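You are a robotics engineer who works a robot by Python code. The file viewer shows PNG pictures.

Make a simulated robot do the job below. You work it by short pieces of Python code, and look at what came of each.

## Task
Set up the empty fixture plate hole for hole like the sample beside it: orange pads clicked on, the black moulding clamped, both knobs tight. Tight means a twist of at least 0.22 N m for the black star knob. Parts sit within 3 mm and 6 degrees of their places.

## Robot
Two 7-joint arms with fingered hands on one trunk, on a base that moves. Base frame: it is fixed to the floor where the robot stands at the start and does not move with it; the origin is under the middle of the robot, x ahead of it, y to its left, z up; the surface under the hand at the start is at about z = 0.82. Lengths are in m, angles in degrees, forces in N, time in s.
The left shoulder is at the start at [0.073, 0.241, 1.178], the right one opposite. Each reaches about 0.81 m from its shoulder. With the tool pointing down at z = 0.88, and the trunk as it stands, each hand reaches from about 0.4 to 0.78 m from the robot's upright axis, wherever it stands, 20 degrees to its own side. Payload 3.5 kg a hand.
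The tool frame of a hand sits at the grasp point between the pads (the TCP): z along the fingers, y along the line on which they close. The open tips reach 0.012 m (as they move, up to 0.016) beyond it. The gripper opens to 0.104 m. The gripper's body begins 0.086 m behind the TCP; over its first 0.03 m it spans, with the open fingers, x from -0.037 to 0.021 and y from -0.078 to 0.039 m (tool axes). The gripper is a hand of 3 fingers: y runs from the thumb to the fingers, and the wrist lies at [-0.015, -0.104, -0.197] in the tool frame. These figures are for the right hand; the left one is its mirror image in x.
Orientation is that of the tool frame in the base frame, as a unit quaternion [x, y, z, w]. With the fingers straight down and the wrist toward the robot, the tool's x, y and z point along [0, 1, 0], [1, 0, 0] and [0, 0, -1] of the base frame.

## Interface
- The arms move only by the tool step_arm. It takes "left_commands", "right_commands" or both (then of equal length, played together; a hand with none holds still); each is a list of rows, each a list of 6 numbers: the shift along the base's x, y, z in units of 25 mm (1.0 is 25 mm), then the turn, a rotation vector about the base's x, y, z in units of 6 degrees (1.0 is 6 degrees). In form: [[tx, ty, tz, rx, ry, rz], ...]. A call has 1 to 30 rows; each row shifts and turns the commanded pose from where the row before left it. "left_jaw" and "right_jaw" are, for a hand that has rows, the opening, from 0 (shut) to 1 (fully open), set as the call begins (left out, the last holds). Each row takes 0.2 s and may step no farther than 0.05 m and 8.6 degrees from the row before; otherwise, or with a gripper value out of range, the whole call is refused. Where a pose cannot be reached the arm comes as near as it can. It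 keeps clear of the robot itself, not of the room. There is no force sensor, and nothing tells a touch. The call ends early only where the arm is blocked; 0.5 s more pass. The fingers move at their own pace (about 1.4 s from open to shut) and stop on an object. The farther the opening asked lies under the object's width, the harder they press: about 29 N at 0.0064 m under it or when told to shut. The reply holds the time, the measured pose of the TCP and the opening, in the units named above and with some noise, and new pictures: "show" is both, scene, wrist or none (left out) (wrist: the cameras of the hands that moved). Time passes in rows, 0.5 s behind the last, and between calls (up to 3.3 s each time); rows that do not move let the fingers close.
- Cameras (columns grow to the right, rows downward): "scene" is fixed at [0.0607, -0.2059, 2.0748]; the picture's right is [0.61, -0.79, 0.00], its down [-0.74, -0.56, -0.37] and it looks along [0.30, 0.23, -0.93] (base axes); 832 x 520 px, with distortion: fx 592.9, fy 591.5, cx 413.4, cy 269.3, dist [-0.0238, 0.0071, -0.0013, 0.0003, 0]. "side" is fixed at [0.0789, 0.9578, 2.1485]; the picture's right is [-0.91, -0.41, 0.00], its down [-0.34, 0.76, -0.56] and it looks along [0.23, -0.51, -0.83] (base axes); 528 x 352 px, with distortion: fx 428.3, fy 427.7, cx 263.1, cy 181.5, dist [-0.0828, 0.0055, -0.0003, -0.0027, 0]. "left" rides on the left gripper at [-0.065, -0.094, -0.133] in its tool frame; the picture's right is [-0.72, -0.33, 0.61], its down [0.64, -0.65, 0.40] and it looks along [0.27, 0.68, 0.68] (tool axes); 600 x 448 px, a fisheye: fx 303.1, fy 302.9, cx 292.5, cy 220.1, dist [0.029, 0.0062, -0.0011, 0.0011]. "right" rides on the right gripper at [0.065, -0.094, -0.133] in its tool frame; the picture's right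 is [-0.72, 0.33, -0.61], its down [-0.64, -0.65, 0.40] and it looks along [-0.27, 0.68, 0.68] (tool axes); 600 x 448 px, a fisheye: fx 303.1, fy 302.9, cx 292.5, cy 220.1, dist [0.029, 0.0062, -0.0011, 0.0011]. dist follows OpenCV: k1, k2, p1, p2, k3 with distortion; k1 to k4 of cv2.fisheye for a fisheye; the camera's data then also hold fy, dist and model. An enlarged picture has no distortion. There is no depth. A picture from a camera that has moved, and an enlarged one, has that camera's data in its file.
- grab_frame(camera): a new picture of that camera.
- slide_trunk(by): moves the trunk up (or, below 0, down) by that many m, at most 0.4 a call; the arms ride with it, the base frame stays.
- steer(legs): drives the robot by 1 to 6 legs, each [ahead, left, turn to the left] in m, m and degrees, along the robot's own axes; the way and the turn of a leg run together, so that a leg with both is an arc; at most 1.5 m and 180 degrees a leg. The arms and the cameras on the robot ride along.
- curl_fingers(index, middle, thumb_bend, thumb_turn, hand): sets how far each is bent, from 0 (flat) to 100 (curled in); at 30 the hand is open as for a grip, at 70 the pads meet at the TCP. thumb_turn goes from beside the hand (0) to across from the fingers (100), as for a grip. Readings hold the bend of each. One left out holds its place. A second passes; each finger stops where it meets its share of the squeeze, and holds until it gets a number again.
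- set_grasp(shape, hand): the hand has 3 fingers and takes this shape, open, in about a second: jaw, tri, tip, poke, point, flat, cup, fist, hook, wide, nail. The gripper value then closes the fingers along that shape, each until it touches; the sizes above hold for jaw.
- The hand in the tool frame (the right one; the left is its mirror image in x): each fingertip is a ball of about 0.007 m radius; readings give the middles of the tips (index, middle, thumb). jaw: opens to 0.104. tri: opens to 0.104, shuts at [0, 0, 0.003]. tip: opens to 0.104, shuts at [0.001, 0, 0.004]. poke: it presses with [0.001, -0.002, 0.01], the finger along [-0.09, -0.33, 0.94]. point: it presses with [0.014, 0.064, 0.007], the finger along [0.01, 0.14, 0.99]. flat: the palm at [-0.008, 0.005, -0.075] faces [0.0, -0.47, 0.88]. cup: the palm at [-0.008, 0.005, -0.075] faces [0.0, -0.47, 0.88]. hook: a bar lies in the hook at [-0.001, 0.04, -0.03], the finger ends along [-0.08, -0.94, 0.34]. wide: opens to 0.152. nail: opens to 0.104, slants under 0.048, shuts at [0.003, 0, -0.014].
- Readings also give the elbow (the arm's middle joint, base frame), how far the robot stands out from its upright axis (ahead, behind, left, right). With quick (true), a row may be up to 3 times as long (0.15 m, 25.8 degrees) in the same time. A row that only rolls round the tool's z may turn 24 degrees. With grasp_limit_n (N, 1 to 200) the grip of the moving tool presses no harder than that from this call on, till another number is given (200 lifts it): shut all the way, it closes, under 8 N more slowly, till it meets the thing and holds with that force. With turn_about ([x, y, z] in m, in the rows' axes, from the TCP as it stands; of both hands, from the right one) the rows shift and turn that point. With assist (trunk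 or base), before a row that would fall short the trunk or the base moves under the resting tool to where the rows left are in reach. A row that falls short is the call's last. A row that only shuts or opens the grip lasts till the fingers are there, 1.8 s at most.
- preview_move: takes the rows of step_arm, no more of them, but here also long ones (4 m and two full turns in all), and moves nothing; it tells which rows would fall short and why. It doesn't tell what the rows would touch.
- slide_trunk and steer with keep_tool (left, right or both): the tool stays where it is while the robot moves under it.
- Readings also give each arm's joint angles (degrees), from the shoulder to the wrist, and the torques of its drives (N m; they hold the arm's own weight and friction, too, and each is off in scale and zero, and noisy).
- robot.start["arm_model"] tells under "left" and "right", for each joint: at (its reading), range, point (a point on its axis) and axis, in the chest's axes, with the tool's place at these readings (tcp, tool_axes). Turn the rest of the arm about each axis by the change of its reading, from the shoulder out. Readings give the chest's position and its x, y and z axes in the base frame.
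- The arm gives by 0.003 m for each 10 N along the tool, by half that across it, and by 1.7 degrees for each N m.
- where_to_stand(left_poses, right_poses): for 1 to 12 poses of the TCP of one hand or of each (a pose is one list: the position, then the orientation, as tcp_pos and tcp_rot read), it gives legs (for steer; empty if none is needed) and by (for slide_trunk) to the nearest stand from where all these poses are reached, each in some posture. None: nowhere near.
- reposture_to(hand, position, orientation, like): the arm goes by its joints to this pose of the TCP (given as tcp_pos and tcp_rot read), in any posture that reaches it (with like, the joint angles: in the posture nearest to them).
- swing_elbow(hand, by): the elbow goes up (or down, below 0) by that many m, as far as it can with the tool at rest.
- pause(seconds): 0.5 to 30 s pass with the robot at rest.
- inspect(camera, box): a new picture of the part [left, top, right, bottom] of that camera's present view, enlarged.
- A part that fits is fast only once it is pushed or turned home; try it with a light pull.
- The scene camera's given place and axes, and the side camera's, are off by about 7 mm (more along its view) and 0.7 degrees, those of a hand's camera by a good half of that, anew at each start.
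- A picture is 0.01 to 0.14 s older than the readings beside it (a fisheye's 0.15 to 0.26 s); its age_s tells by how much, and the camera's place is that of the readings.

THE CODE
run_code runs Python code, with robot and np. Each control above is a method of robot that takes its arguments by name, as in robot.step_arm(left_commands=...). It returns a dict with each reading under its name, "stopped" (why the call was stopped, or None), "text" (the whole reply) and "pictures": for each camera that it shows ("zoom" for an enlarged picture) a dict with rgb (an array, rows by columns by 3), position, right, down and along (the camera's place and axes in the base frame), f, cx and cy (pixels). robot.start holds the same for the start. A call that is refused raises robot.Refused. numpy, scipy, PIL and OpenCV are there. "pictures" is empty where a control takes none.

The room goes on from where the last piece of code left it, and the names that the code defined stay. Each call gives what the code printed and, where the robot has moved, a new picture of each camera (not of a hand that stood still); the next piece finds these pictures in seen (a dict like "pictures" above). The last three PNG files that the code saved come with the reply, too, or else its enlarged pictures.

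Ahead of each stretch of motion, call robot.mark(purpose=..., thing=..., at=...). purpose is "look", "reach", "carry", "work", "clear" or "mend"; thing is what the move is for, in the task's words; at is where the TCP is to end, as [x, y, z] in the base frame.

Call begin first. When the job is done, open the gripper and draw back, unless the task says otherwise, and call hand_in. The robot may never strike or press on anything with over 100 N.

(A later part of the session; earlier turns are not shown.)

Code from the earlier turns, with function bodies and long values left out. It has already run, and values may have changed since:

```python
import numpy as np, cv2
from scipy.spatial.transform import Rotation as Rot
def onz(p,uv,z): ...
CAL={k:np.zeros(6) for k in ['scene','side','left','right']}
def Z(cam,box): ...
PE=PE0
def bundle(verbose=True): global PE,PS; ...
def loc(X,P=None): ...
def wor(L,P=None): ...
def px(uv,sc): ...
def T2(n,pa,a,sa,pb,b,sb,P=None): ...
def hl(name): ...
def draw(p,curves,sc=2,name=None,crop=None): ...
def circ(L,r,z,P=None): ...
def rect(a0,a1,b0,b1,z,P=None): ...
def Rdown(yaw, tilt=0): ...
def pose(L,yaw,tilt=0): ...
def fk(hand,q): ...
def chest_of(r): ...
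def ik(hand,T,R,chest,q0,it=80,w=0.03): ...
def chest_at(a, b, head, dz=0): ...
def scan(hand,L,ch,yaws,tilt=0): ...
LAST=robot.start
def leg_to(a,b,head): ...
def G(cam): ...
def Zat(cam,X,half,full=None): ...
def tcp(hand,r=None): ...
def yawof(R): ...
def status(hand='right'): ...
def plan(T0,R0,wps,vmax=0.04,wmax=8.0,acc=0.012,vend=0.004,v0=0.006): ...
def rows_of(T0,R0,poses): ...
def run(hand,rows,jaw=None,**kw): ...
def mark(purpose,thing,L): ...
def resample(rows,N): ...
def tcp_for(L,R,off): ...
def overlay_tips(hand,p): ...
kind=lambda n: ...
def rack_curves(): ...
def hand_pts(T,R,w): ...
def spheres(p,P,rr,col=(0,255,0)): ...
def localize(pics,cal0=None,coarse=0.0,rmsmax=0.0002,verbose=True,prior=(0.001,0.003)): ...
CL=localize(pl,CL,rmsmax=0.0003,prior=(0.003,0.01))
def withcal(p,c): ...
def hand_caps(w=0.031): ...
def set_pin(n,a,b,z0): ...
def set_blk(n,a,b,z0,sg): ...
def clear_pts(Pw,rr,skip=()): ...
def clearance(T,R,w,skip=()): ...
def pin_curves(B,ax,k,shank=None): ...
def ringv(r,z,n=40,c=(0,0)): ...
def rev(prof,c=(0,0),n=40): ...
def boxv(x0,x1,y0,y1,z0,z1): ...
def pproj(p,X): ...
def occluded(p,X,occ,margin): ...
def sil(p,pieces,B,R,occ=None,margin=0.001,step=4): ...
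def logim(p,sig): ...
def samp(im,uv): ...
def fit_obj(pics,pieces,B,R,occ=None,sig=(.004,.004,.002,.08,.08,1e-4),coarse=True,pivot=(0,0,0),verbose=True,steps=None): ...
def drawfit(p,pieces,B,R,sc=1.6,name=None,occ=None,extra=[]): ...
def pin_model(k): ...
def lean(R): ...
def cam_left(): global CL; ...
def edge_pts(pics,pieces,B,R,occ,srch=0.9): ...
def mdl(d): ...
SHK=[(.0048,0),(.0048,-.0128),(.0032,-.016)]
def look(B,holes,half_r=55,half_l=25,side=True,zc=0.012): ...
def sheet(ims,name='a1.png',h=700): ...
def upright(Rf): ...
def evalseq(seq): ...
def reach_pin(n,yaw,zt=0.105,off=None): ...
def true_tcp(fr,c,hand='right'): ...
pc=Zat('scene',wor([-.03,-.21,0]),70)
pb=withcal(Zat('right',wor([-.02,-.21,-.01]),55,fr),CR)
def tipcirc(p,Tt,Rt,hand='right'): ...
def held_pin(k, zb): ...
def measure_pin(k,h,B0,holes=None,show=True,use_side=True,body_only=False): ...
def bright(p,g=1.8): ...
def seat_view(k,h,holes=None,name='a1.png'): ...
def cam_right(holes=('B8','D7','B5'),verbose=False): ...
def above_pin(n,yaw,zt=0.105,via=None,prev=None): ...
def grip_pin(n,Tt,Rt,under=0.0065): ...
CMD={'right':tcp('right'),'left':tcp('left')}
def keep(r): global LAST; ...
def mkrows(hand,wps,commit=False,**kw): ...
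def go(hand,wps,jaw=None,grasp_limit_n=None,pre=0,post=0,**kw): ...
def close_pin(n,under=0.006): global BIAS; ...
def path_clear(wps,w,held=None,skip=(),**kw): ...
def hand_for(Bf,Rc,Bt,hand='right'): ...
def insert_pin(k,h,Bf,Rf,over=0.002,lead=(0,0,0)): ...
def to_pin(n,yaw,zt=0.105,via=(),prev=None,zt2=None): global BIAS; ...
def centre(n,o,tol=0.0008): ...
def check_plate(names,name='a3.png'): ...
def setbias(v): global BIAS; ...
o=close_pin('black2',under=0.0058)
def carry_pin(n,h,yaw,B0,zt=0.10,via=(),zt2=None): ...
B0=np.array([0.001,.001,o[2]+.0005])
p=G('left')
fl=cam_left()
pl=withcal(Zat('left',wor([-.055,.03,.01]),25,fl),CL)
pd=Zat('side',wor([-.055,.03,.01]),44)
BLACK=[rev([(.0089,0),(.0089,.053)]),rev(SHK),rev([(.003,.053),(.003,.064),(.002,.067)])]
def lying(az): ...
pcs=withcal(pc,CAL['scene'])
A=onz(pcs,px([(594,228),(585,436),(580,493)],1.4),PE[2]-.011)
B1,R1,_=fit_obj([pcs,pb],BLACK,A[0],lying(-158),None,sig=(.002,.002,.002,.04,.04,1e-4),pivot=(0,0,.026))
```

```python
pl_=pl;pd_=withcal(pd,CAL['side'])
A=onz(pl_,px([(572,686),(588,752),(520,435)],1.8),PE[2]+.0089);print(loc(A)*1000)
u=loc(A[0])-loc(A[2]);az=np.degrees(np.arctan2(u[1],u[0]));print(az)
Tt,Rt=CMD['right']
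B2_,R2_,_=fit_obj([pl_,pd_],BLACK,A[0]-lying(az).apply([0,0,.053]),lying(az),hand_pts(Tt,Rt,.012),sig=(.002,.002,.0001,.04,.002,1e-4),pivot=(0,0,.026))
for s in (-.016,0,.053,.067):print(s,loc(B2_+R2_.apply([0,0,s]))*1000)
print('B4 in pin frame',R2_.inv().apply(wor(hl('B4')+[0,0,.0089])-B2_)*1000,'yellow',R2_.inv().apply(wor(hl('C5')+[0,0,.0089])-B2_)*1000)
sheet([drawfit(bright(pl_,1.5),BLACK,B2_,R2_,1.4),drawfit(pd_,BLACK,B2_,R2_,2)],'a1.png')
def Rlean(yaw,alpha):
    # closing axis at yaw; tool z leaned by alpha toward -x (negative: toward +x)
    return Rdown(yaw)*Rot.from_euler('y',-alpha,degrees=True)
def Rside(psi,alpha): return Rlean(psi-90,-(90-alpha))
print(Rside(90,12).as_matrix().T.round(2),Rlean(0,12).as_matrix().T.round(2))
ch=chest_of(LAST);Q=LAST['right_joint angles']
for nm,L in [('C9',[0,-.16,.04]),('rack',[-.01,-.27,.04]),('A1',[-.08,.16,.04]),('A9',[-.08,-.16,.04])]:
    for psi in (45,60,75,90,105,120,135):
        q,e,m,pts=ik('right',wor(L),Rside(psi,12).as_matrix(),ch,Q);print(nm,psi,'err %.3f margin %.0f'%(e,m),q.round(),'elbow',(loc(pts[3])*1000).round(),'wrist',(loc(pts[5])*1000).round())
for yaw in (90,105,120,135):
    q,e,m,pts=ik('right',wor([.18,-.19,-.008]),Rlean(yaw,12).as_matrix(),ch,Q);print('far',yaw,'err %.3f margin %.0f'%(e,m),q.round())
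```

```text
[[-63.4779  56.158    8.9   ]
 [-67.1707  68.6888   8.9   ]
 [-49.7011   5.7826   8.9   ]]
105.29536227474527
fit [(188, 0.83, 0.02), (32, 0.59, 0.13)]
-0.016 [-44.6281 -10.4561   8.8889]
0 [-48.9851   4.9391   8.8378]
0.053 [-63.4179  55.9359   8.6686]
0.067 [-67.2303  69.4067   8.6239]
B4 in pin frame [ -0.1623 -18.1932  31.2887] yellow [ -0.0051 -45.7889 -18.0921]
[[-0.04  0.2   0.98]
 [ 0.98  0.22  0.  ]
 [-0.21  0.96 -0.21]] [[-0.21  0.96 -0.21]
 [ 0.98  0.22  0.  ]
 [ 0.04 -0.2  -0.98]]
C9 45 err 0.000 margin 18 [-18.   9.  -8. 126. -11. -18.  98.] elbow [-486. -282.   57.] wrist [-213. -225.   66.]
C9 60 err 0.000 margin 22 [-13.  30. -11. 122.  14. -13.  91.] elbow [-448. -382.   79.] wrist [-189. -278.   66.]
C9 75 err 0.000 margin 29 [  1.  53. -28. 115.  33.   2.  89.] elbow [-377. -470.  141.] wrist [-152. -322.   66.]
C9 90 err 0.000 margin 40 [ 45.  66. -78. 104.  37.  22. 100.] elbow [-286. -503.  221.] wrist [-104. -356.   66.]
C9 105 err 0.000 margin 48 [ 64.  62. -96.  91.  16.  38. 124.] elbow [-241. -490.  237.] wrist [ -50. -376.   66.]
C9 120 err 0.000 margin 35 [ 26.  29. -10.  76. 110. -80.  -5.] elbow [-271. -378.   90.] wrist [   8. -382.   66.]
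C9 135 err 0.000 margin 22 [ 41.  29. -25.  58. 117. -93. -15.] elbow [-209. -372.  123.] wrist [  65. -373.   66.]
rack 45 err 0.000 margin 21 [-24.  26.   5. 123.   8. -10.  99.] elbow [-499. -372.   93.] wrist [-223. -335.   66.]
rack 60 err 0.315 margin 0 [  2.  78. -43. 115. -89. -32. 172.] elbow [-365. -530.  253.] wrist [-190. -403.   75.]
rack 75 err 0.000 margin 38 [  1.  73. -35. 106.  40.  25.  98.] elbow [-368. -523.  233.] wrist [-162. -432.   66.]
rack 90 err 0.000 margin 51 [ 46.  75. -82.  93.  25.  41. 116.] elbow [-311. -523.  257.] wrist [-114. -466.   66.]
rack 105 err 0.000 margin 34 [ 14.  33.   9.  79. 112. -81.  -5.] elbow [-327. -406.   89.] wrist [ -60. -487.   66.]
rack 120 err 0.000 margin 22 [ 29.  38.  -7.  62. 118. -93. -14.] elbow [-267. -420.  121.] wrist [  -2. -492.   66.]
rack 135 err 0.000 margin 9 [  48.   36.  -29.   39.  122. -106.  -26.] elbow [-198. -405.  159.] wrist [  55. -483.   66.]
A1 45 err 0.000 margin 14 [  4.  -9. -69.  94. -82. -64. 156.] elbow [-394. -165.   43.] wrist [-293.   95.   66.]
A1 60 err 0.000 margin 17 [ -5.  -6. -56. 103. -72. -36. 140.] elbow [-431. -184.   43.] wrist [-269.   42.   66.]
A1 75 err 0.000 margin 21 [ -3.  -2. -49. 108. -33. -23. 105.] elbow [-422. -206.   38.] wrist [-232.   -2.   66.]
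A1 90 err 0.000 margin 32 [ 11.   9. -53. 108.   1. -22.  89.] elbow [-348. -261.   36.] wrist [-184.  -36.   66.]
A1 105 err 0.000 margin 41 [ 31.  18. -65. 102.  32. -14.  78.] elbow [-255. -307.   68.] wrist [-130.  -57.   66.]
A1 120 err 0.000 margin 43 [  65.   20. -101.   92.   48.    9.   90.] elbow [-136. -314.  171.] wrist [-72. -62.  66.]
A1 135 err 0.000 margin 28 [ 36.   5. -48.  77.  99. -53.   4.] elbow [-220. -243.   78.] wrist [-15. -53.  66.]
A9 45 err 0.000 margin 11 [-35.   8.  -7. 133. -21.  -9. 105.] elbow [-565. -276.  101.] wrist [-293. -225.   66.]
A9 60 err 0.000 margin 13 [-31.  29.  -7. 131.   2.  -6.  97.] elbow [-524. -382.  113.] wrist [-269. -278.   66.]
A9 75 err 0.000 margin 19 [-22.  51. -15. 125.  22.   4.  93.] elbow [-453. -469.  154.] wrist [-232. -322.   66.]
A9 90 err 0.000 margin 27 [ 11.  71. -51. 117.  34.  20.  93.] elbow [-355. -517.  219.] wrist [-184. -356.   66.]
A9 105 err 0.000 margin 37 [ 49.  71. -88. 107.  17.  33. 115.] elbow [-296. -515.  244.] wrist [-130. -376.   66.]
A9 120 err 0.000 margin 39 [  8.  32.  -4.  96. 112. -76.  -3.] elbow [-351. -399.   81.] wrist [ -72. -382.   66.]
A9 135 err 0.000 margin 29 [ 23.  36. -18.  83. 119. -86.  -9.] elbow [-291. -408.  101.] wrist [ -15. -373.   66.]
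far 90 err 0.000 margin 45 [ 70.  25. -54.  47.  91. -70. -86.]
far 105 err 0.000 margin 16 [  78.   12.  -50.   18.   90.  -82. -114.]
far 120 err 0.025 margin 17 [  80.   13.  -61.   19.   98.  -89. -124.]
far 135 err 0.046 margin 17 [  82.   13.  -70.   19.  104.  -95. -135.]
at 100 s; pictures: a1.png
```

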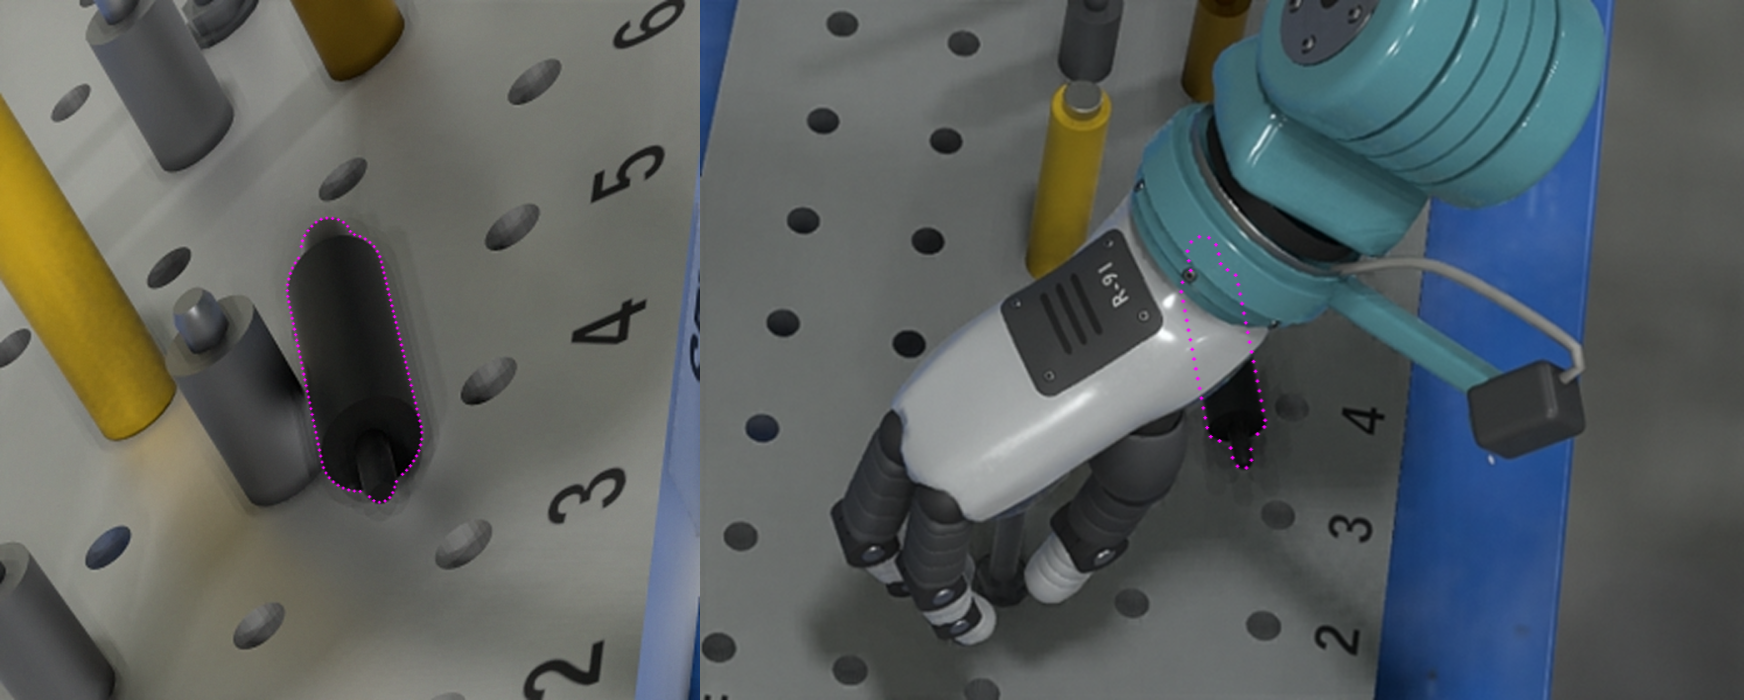

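```python
U=R2_.apply([0,0,1]);U[2]=0;U/=np.linalg.norm(U);AZ=np.degrees(np.arctan2(U[1],U[0])-PE[3]);V=np.array([U[1],-U[0],0]);print(AZ)
Rp=Rdown(AZ,10);TH=np.array([0.0004,-0.0587,0.0021])
end=B2_-0.016*U;end[2]=PE[2]+.0098
P0=end-U*(.007+.005)-V*.0005
setbias([0.5,0,0])
Tg=P0-Rp.apply(TH)-BIAS
T,R=CMD['right']
up=T.copy();up[2]=PE[2]+.125;ab=Tg.copy();ab[2]=PE[2]+.115
wps=[(up,R,0.03),(ab,Rp,0.03),(Tg,Rp,0,0.02)]
path_clear(wps,.104);path_clear(wps,.05);path_clear(wps,.02)
print(loc(Tg),[clearance(Tg+U*s,Rp,.104) for s in (0,.02,.04)])
print(robot.preview_move(right_commands=mkrows('right',wps+[(Tg+U*.04,Rp)]))['text'])
```

```text
105.80218615840344
rows 17 clear hand 22.7 yellow held 1000.0 None
rows 17 clear hand 15.1 grey1 held 1000.0 None
rows 17 clear hand 1.2 grey1 held 1000.0 None
[-0.0576  0.0332  0.0221] [(np.float64(0.02272263174921435), 'yellow'), (np.float64(0.02299669992437072), 'yellow'), (np.float64(0.00937451688276054), 'grey1')]
every row is in reach
right fingertips at the last pose, as now bent (base frame): [[0.175, 0.119, 0.86], [0.19, 0.127, 0.86], [0.194, 0.098, 0.857]]
at 100 s; pictures: scene, side
```

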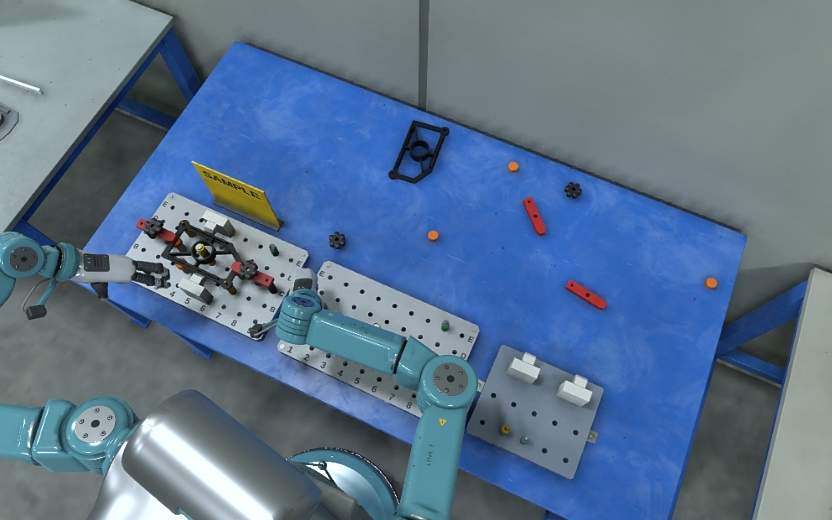

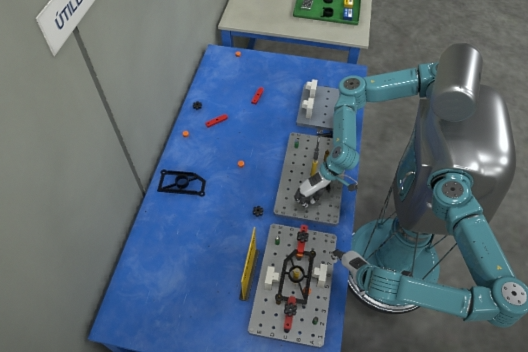

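```python
mark('mend','black pin',loc(Tg));go('right',wps,jaw=1.0,post=2);status()
fr,c,Tt,Rt=cam_right(('A4','A3','A6','A2'),True)
th=Tt+Rt.apply(LAST['right_fingertips'][2]);d=th-end;print('thumb u,v,z',(np.array([d@U,d@V,th[2]-PE[2]])*1000).round(1))
fl=cam_left();pl=withcal(Zat('left',end+[0,0,.005],25,fl),CL);pr=withcal(Zat('right',end+U*.01,60,fr),c)
sheet([drawfit(bright(p,1.4),BLACK,B2_,R2_,1.3,None,None,tipcirc(p,Tt,Rt)) for p in (pr,pl)],'a1.png',h=780)
```

```text
right loc [-58.1  32.6  21.5] yaw 106.2 lean [-2.82  9.39] w 0.0974 bend [31.0, 30.0, 34.0, 97.0] 
   q [74.1, 26.8, -85.0, 98.1, 100.4, -50.8, -47.8] tau [12.32, -1.41, 3.48, 2.46, 0.54, 0.31, -0.1] 
   tips [[6.2, 57.5, 2.9], [-10.8, 59.3, 4.5], [0.3, -60.3, 1.3]] t 104.3
right holes 8 rms mm 0.047 dcal [0.07 1.42 0.5 ] [ 0.09  0.1  -0.07]
thumb u,v,z [-14.2   0.2   9.2]
left holes 32 rms mm 0.091 dcal [-2.11 -0.76  0.92] [-0.23  0.11  0.02]
at 107 s; pictures: scene, right, side, a1.png
```

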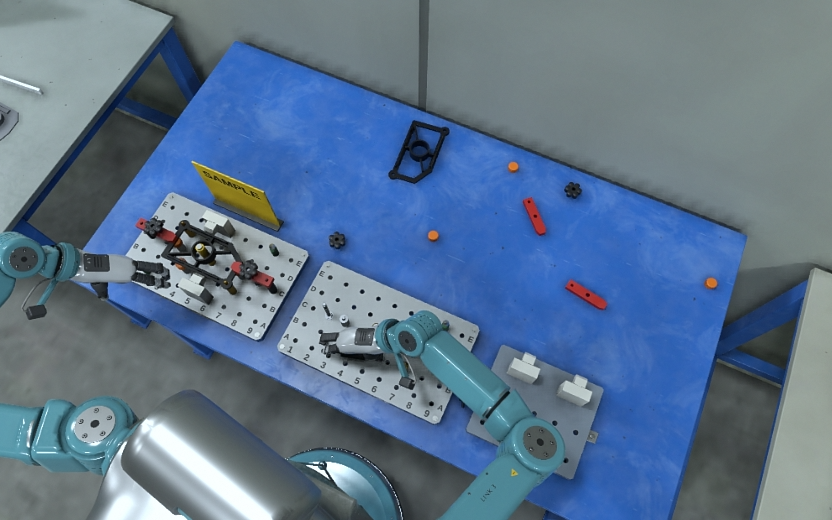

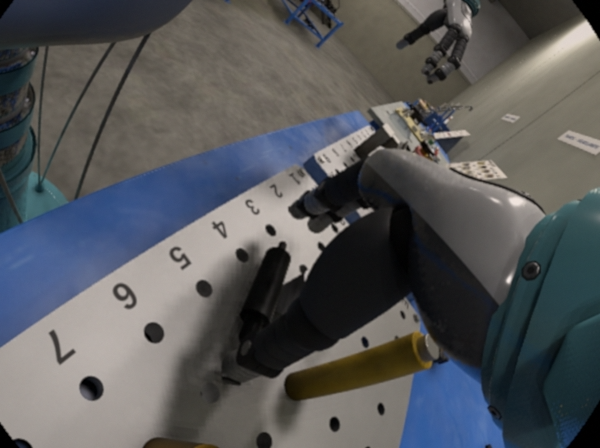

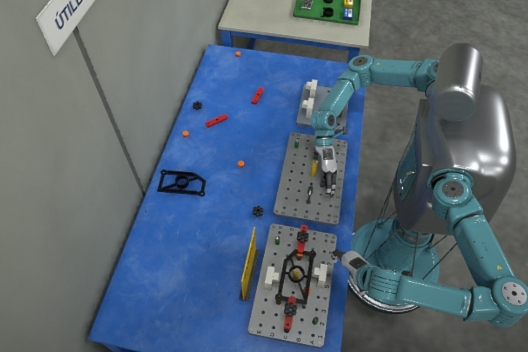

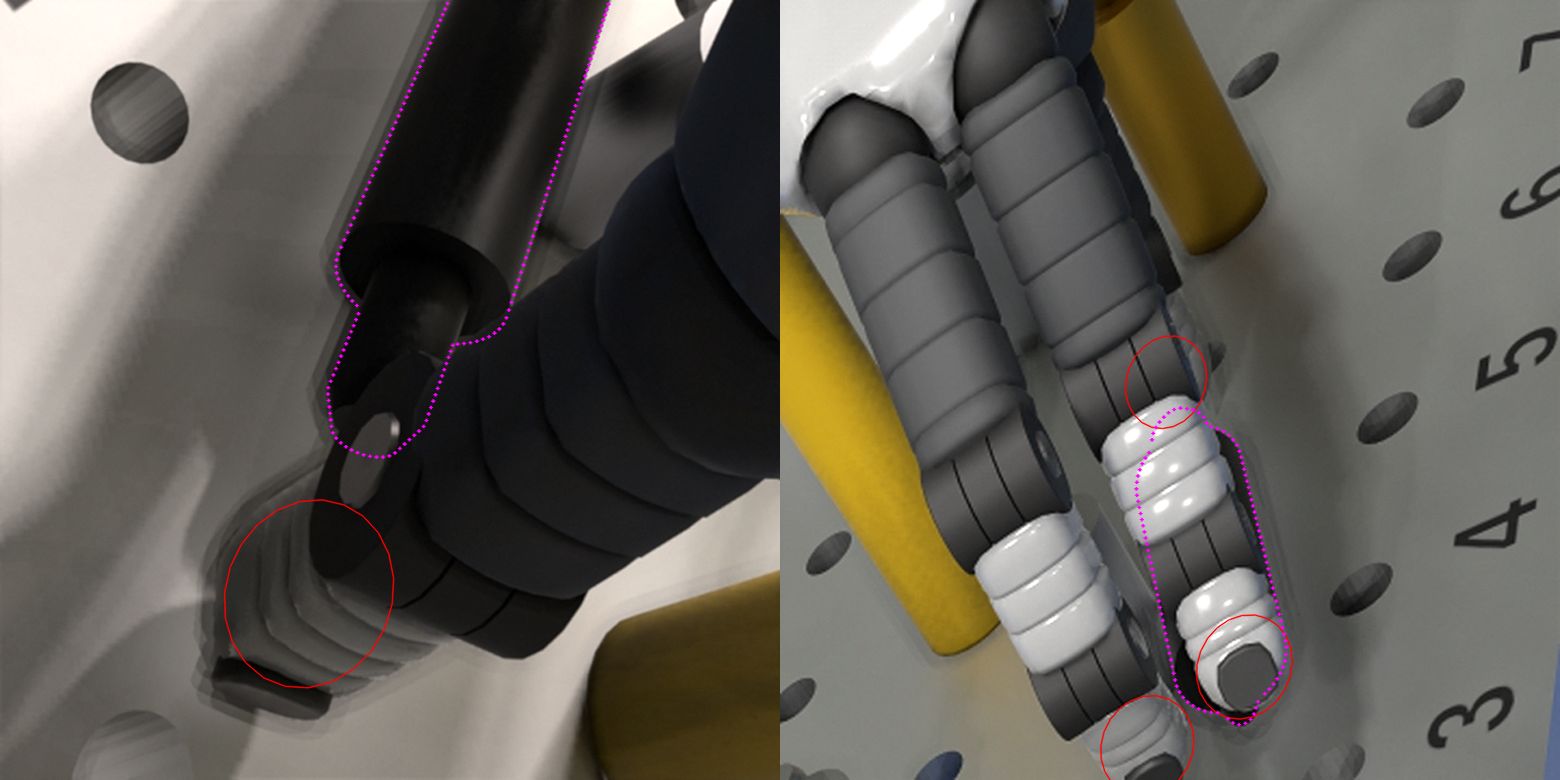

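```python
T,R=CMD['right']
mark('mend','black pin',loc(T+U*.038))
go('right',[(T+U*.038,R,0,0.005)],v0=0.004,vend=0.002,post=1);status()
fr,c,Tt,Rt=cam_right(('A4','A3','A6','A2'),True)
Bp=B2_+U*.031
fl=cam_left();pl=withcal(Zat('left',Bp+U*.025,25,fl),CL);pr=withcal(Zat('right',Bp+U*.02,70,fr),c)
occ=hand_pts(Tt,Rt,.1)
B2n,R2n,_=fit_obj([pr,pl],BLACK,Bp,lying(AZ),occ,sig=(.003,.003,.0001,.08,.002,1e-4),pivot=(0,0,0))
for s in (-.016,0,.053,.067):print(s,loc(B2n+R2n.apply([0,0,s]))*1000)
print('B4 in pin frame',R2n.inv().apply(wor(hl('B4')+[0,0,.0089])-B2n)*1000)
sheet([drawfit(bright(p,1.4),BLACK,B2n,R2n,1.3) for p in (pr,pl)],'a1.png',h=780)
```

```text
right loc [-67.7  67.5  22. ] yaw 106.2 lean [-2.82  9.28] w 0.0974 bend [31.0, 30.0, 34.0, 97.0] 
   q [74.4, 21.3, -86.1, 96.8, 96.7, -49.4, -42.5] tau [12.27, -2.34, 3.43, 2.03, 0.56, 0.46, -0.15] 
   tips [[6.2, 57.5, 2.9], [-10.8, 59.3, 4.5], [0.3, -60.3, 1.3]] t 109.3
right holes 6 rms mm 0.049 dcal [-1.26  0.28  0.12] [ 0.01 -0.08 -0.  ]
left holes 29 rms mm 0.087 dcal [-2.19 -0.81  0.99] [-0.24  0.12  0.02]
fit [(171, 0.92, -0.02), None]
-0.016 [-52.4869  18.3018   8.8849]
0 [-57.2424  33.5787   8.8803]
0.053 [-72.995   84.1836   8.8649]
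0.067 [-77.1561  97.5509   8.8609]
B4 in pin frame [ -0.0201 -18.3717   1.0063]
at 112 s; pictures: scene, right, side, a1.png
```

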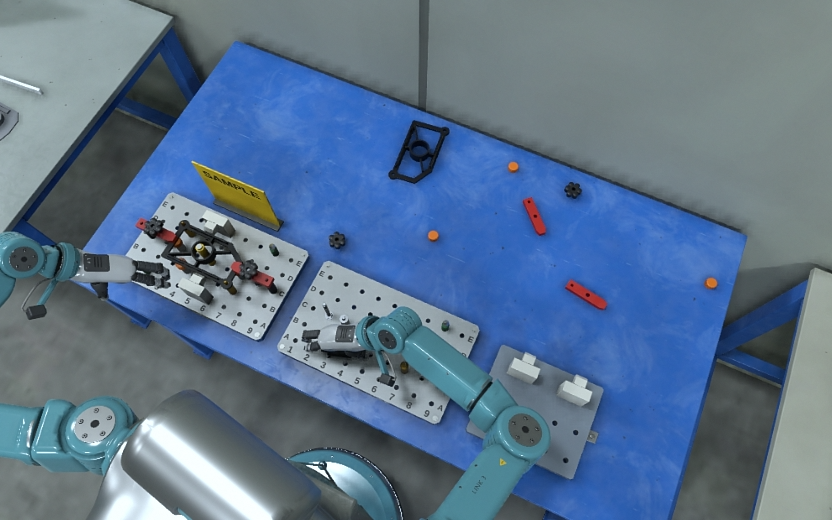

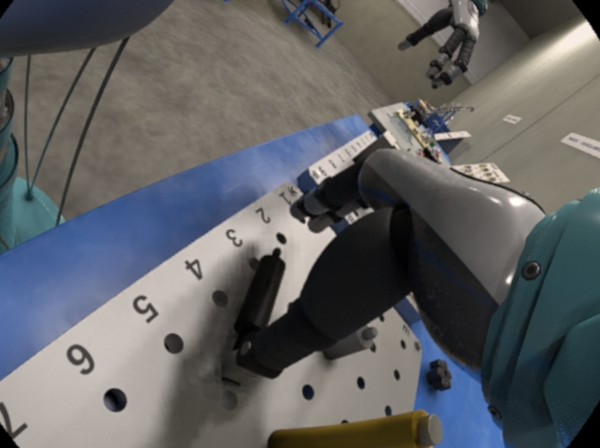

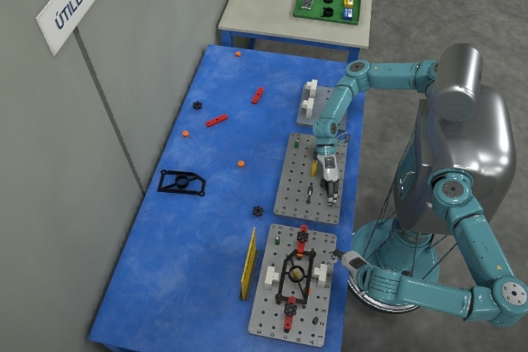

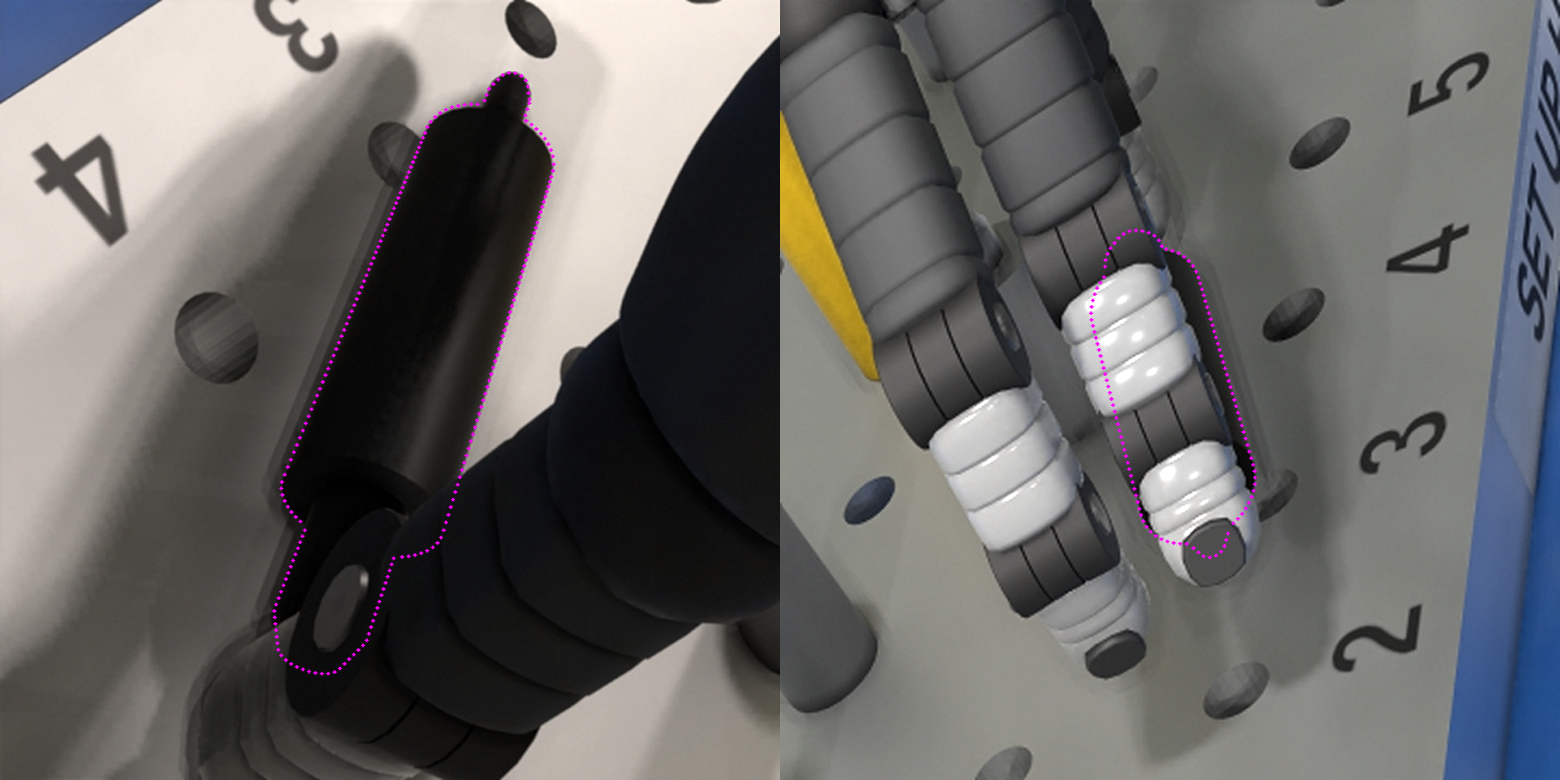

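```python
r=robot.grab_frame(camera='right');print(r['text'][:900])
keep(r) if 'right_tcp_pos' in r else None
fr,c,Tt,Rt=cam_right(('A4','A3','A6','A2'),True)
pr=withcal(Zat('right',Bp+U*.02,70,fr),c)
B2n,R2n,_=fit_obj([pr],BLACK,B2n,R2n,occ,sig=(.003,.003,.0001,.08,.002,1e-4),pivot=(0,0,0))
for s in (-.016,0,.053,.067):print(s,loc(B2n+R2n.apply([0,0,s]))*1000)
```

```text
taken
right holes 6 rms mm 0.025 dcal [-1.41  0.44  0.15] [ 0.04 -0.06 -0.01]
fit [(171, 0.92, -0.02)]
-0.016 [-52.5273  18.2338   8.9059]
0 [-57.2778  33.5123   8.8913]
0.053 [-73.0138  84.1224   8.8428]
0.067 [-77.1705  97.4911   8.83  ]
at 115 s; pictures: 540_zoom.png, 541_zoom.png, 542_zoom.png
```

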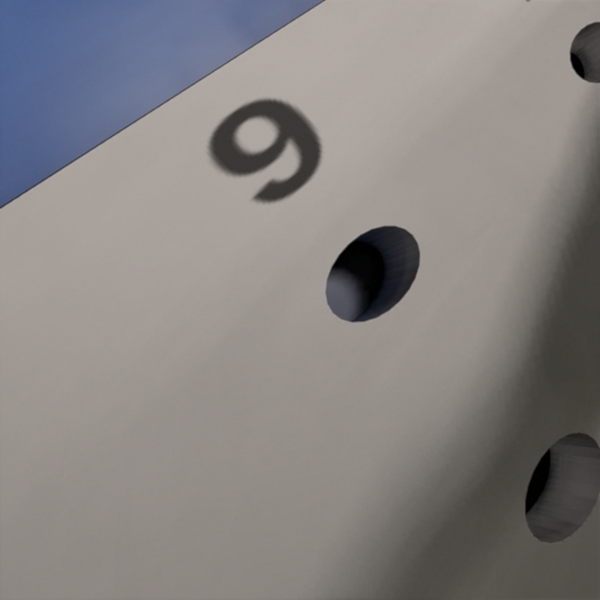

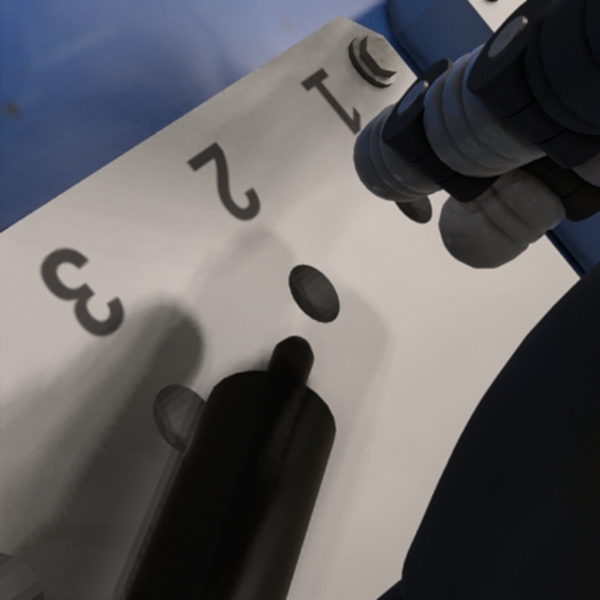

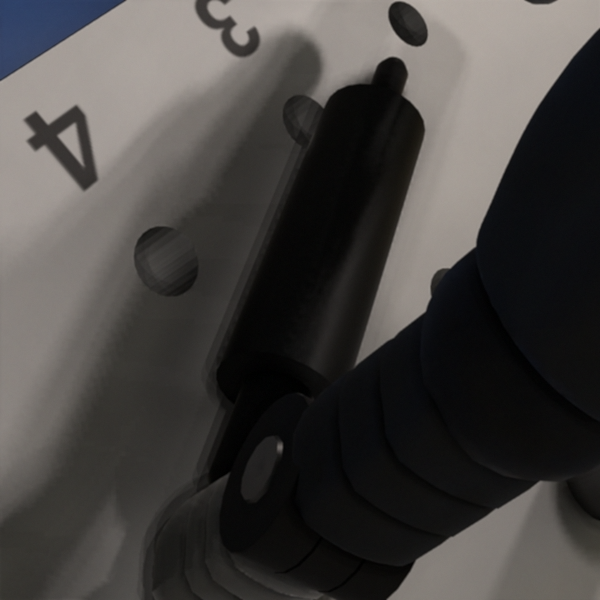

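```python
B2_,R2_=B2n,R2n
U=R2_.apply([0,0,1]);U[2]=0;U/=np.linalg.norm(U);AZ=np.degrees(np.arctan2(U[1],U[0])-PE[3]);V=np.array([U[1],-U[0],0]);print(AZ)
Rg=Rlean(AZ-90,12);Gp=B2_+U*.0385;Gp[2]=PE[2]+.0128
Tgrasp=Gp.copy()
setbias([1.5,0,0])
T,R=CMD['right']
pre=Gp+[0,0,.012]-BIAS
wps=[(T-U*.004+[0,0,.002],R,0.002,0.01),(T-U*.006+[0,0,.075],R,0.03),(pre+[0,0,.06],Rg,0.03),(pre,Rg,0,0.02)]
for w in (.104,.07,.045,.03):path_clear(wps,w)
print([clearance(Gp+[0,0,dz],Rg,.03) for dz in (0,.01,.02,.04)])
rows=mkrows('right',wps)
R9=Rside(60,12);Bt=Rg.inv().apply(B2_-Gp);T9=wor(hl('C9')+[0,0,.024])-R9.apply(Bt);print('base in tool',Bt*1000,loc(T9))
def slerp(Ra,Rb,u): return Rot.from_rotvec((Rb*Ra.inv()).as_rotvec()*u)*Ra
def carry_side(T,R,T9,R9):
    return [(T+[0,0,.015],R,0,0.012),(T+[0,0,.075],R,0.04),(wor([-.07,-.05,.135]),slerp(R,R9,.55),0.05),(wor([-.02,-.17,.125]),R9,0.035),(T9,R9,0,0.025)]
ps=plan(Gp,Rg,carry_side(Gp,Rg,T9,R9));rows2=rows_of(Gp,Rg,ps);print(len(rows),len(rows2))
allrows=rows_of(*CMD['right'],[(wps[1][0],R),(wps[2][0],Rg),(Gp,Rg)]+ps+[(T9-[0,0,.022],R9)])
print(robot.preview_move(right_commands=allrows)['text'])
sv=CMD['right'];CMD['right']=(Gp,Rg)
hp=(np.array([Bt+Rg.inv().apply(U)*s for s in np.linspace(-.012,.064,9)]),np.r_[.005,np.full(7,.009),.004])
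path_clear(carry_side(Gp,Rg,T9,R9),.02,hp);CMD['right']=sv
print(clearance(T9-[0,0,.024],R9,.04))
```

```text
107.27186551056933
rows 17 clear hand -9.3 grey3 held 1000.0 None
rows 17 clear hand 0.4 grey3 held 1000.0 None
rows 17 clear hand 0.3 grey1 held 1000.0 None
rows 17 clear hand -0.1 grey1 held 1000.0 None
[(np.float64(0.009155634168785053), 'grey3'), (np.float64(0.009607239712565219), 'grey1'), (np.float64(0.009607239712565219), 'grey1'), (np.float64(0.01746321114727034), 'grey1')]
base in tool [-36.846    0.      11.8279] [-0.002  -0.1634  0.0625]
17 19
right hand would fall short: row 12, 13, 14, 15, 16, 17, 18, 19, 20, 21, 22, 23 (row 12: joint 4 at its end (1 is at the shoulder); short by 0.018 m and 7.0 degrees; another posture of the arm reaches the last pose; with assist the robot looks for a place from which the rows are in reach)
right fingertips at the last pose, as now bent (base frame): [[0.359, -0.119, 0.886], [0.36, -0.122, 0.869], [0.246, -0.087, 0.88]]
rows 19 clear hand 9.4 grey1 held 0.9 grey1
(np.float64(0.02339642468417858), 'studC8')
at 117 s; pictures: scene, side
```

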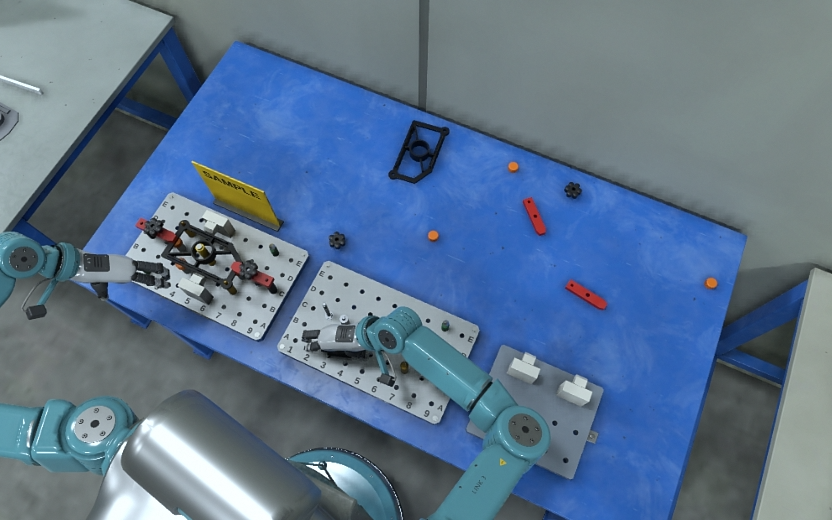

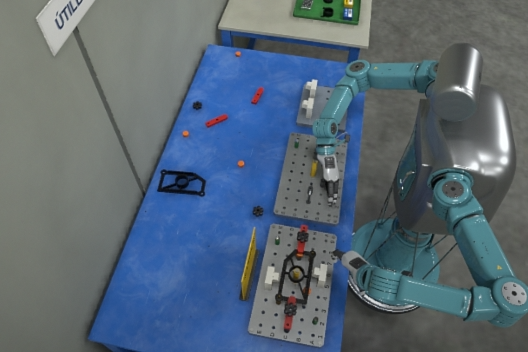

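```python
def carry_side(T,R,T9,R9):
    Rm=Rside(95,12)
    return [(T+[0,0,.015],R,0,0.012),(T+[0.005,0,.105],R,0.04),(wor([.045,.04,.135]),slerp(R,Rm,.4),0.05),(wor([.05,-.10,.13]),Rm,0.05),(T9+[0,0,.055],R9,0.03),(T9,R9,0,0.025)]
T,R=CMD['right']
w1=[(T-U*.004+[0,0,.002],R,0.002,0.01),(T-U*.006+[0,0,.06],R)]
ps=plan(Gp,Rg,carry_side(Gp,Rg,T9,R9));print(len(ps))
allrows=rows_of(*CMD['right'],[(w1[1][0],R),(pre+[0,0,.075],Rg),(Gp,Rg)]+ps+[(T9-[0,0,.022],R9)])
print(robot.preview_move(right_commands=allrows)['text'])
sv=CMD['right'];CMD['right']=(Gp+[0,0,.03],Rg)
path_clear(carry_side(Gp,Rg,T9,R9)[1:],.02,hp)
CMD['right']=w1[-1][:2];w2=[(pre+[0,0,.08],Rg,0.03),(pre,Rg,0,0.02)]
for w in (.104,.07,.045,.03):path_clear(w2,w)
CMD['right']=sv
q=LAST['right_joint angles']
for T_,R_ in [(Gp,Rg)]+ps:
    q,e,m,pts=ik('right',T_,R_.as_matrix(),ch,q,it=30,w=0.005);print((loc(T_)*1000).round(),q.round(),round(e,3),(loc(pts[3])*1000).round(),(loc(pts[5])*1000).round())
```

```text
22
every row is in reach
right fingertips at the last pose, as now bent (base frame): [[0.359, -0.119, 0.886], [0.36, -0.122, 0.869], [0.246, -0.087, 0.88]]
rows 21 clear hand 12.9 grey1 held 4.8 grey1
rows 17 clear hand -9.3 grey3 held 1000.0 None
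rows 17 clear hand 0.4 grey3 held 1000.0 None
rows 17 clear hand 9.7 grey3 held 1000.0 None
rows 17 clear hand 9.9 grey1 held 1000.0 None
[-69.  70.  13.] [  63.   -0.  -87.  109.   17. -108.   72.] 0.0 [-132. -208.  162.] [-176.   64.  209.]
[-69.  70.  23.] [  66.   -0.  -88.  109.   20. -108.   74.] 0.0 [-124. -207.  174.] [-176.   64.  219.]
[-68.  70.  37.] [  70.   -1.  -88.  110.   24. -109.   76.] 0.0 [-114. -205.  191.] [-176.   64.  233.]
[-67.  70.  62.] [  76.   -1.  -88.  112.   30. -110.   79.] 0.0 [-101. -203.  219.] [-174.   64.  258.]
[-63.  69.  98.] [  84.   -1.  -88.  113.   39. -109.   83.] 0.0 [ -86. -204.  261.] [-170.   61.  294.]
[-41.  63. 121.] [  89.    5.  -86.  115.   44. -101.   85.] 0.0 [ -79. -237.  287.] [-144.   34.  318.]
[-18.  57. 125.] [ 89.  12. -85. 116.  45. -91.  86.] 0.0 [ -81. -274.  288.] [-116.    2.  319.]
[  6.  50. 129.] [ 87.  18. -83. 115.  45. -82.  85.] 0.0 [ -88. -306.  281.] [-88. -28. 316.]
[ 28.  43. 132.] [ 84.  24. -80. 114.  45. -73.  84.] 0.0 [ -98. -334.  270.] [-63. -59. 310.]
[ 42.  30. 134.] [ 80.  29. -76. 114.  46. -65.  83.] 0.0 [-113. -362.  256.] [-46. -93. 299.]
[ 46.  12. 134.] [ 75.  36. -73. 115.  47. -56.  82.] 0.0 [-134. -391.  241.] [ -40. -131.  283.]
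[ 47.  -8. 133.] [ 70.  42. -70. 116.  49. -47.  81.] 0.0 [-159. -419.  229.] [ -37. -169.  264.]
[ 47. -29. 133.] [ 65.  47. -68. 116.  54. -37.  79.] 0.0 [-184. -441.  222.] [ -36. -205.  242.]
[ 48. -49. 132.] [ 62.  52. -68. 115.  61. -26.  74.] 0.0 [-206. -459.  221.] [ -35. -237.  219.]
[ 49. -69. 131.] [ 62.  56. -72. 112.  79. -14.  62.] 0.0 [-220. -474.  229.] [ -35. -267.  195.]
[ 48. -91. 130.] [ 49.  57. -60. 110. 108. -12.  32.] 0.0 [-248. -479.  205.] [ -42. -292.  170.]
[  39. -113.  127.] [ 42.  62. -58. 115. 106.  -3.  36.] 0.0 [-274. -492.  207.] [ -73. -304.  154.]
[  27. -128.  125.] [ 59.  69. -84. 122. 123.  17.  24.] 0.0 [-271. -509.  251.] [-110. -302.  151.]
[  16. -142.  122.] [ 59.  71. -89. 128. 130.  30.  16.] 0.0 [-281. -514.  257.] [-145. -296.  148.]
[   4. -156.  118.] [ 55.  72. -90. 133. 133.  42.  11.] 0.0 [-291. -517.  255.] [-176. -287.  144.]
[  -2. -163.   94.] [ 49.  70. -90. 132. 128.  48.  13.] 0.0 [-293. -513.  239.] [-190. -281.  120.]
[  -2. -163.   72.] [ 46.  68. -89. 128. 124.  48.  15.] 0.0 [-293. -508.  227.] [-191. -281.   99.]
[  -2. -163.   62.] [ 43.  67. -87. 126. 122.  47.  16.] 0.0 [-294. -505.  220.] [-191. -281.   89.]
at 119 s; pictures: scene, side
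```

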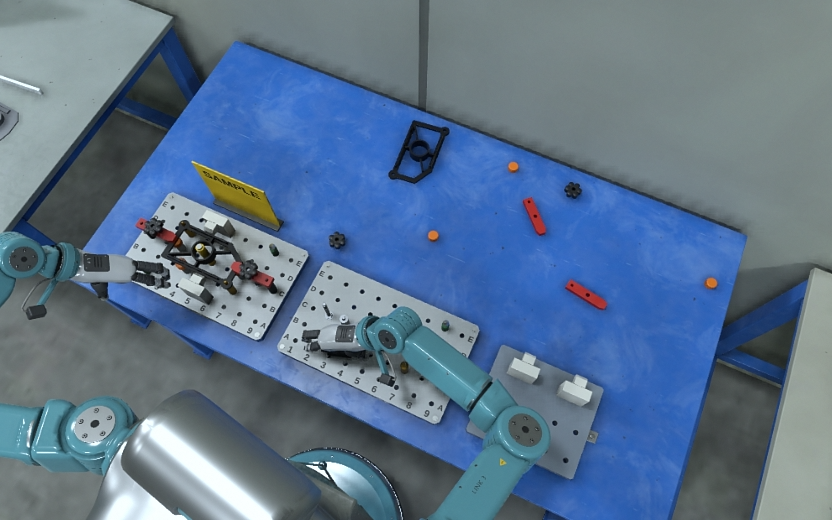

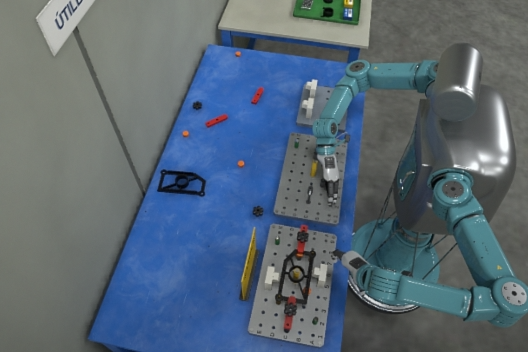

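```python
mark('mend','black pin',loc(pre))
go('right',w1,vend=0.02)
go('right',w2,jaw=0.031/0.104,post=2,v0=0.015);status()
fr,c,Tt,Rt=cam_right(('A4','A1','B2','B1'),True)
fl=cam_left();pl=withcal(Zat('left',Gp+[0,0,.005],25,fl),CL);pr=withcal(Zat('right',Gp,65,fr),c)
occ=hand_pts(Tt,Rt,.031)
B2_,R2_,_=fit_obj([pr,pl],BLACK,B2_,R2_,occ,sig=(.003,.003,.0001,.08,.002,1e-4),pivot=(0,0,0))
U=R2_.apply([0,0,1]);U[2]=0;U/=np.linalg.norm(U);V=np.array([U[1],-U[0],0])
def uvz(X,B): d=np.atleast_2d(X)-B;return (np.c_[d@U,d@V,d[:,2]]*1000).round(1)
print(loc(B2_)*1000,'tcp',uvz(Tt,B2_),'tips',uvz(Tt+Rt.apply(LAST['right_fingertips']),B2_))
sheet([drawfit(bright(p,1.4),BLACK,B2_,R2_,1.3,None,occ,tipcirc(p,Tt,Rt)) for p in (pr,pl)],'a1.png',h=780)
```

```text
right loc [-70.8  69.1  24.5] yaw 17.5 lean [  3.5  -11.54] w 0.0294 bend [58.0, 58.0, 59.0, 100.0] 
   q [82.0, -1.5, -100.6, 109.9, 35.0, -100.4, 89.7] tau [10.97, -2.54, 3.59, 1.9, -0.62, -0.18, -0.18] 
   tips [[6.3, 22.3, 3.9], [-10.7, 22.9, 4.3], [0.4, -23.9, 3.6]] t 124.4
right holes 8 rms mm 0.015 dcal [ 1.18 -0.84  1.56] [ 0.02  0.01 -0.14]
left holes 22 rms mm 0.082 dcal [-2.13 -0.8   1.05] [-0.24  0.12  0.03]
fit [(127, 0.86, 0.05), (191, 0.74, -0.03)]
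[-57.0859  32.9652   8.684 ] tcp [[37.9 -0.2 16.1]] tips [[ 43.3  22.   10.8]
 [ 26.6  22.7  14. ]
 [ 37.4 -24.1  12.5]]
at 124 s; pictures: scene, right, side, a1.png
```

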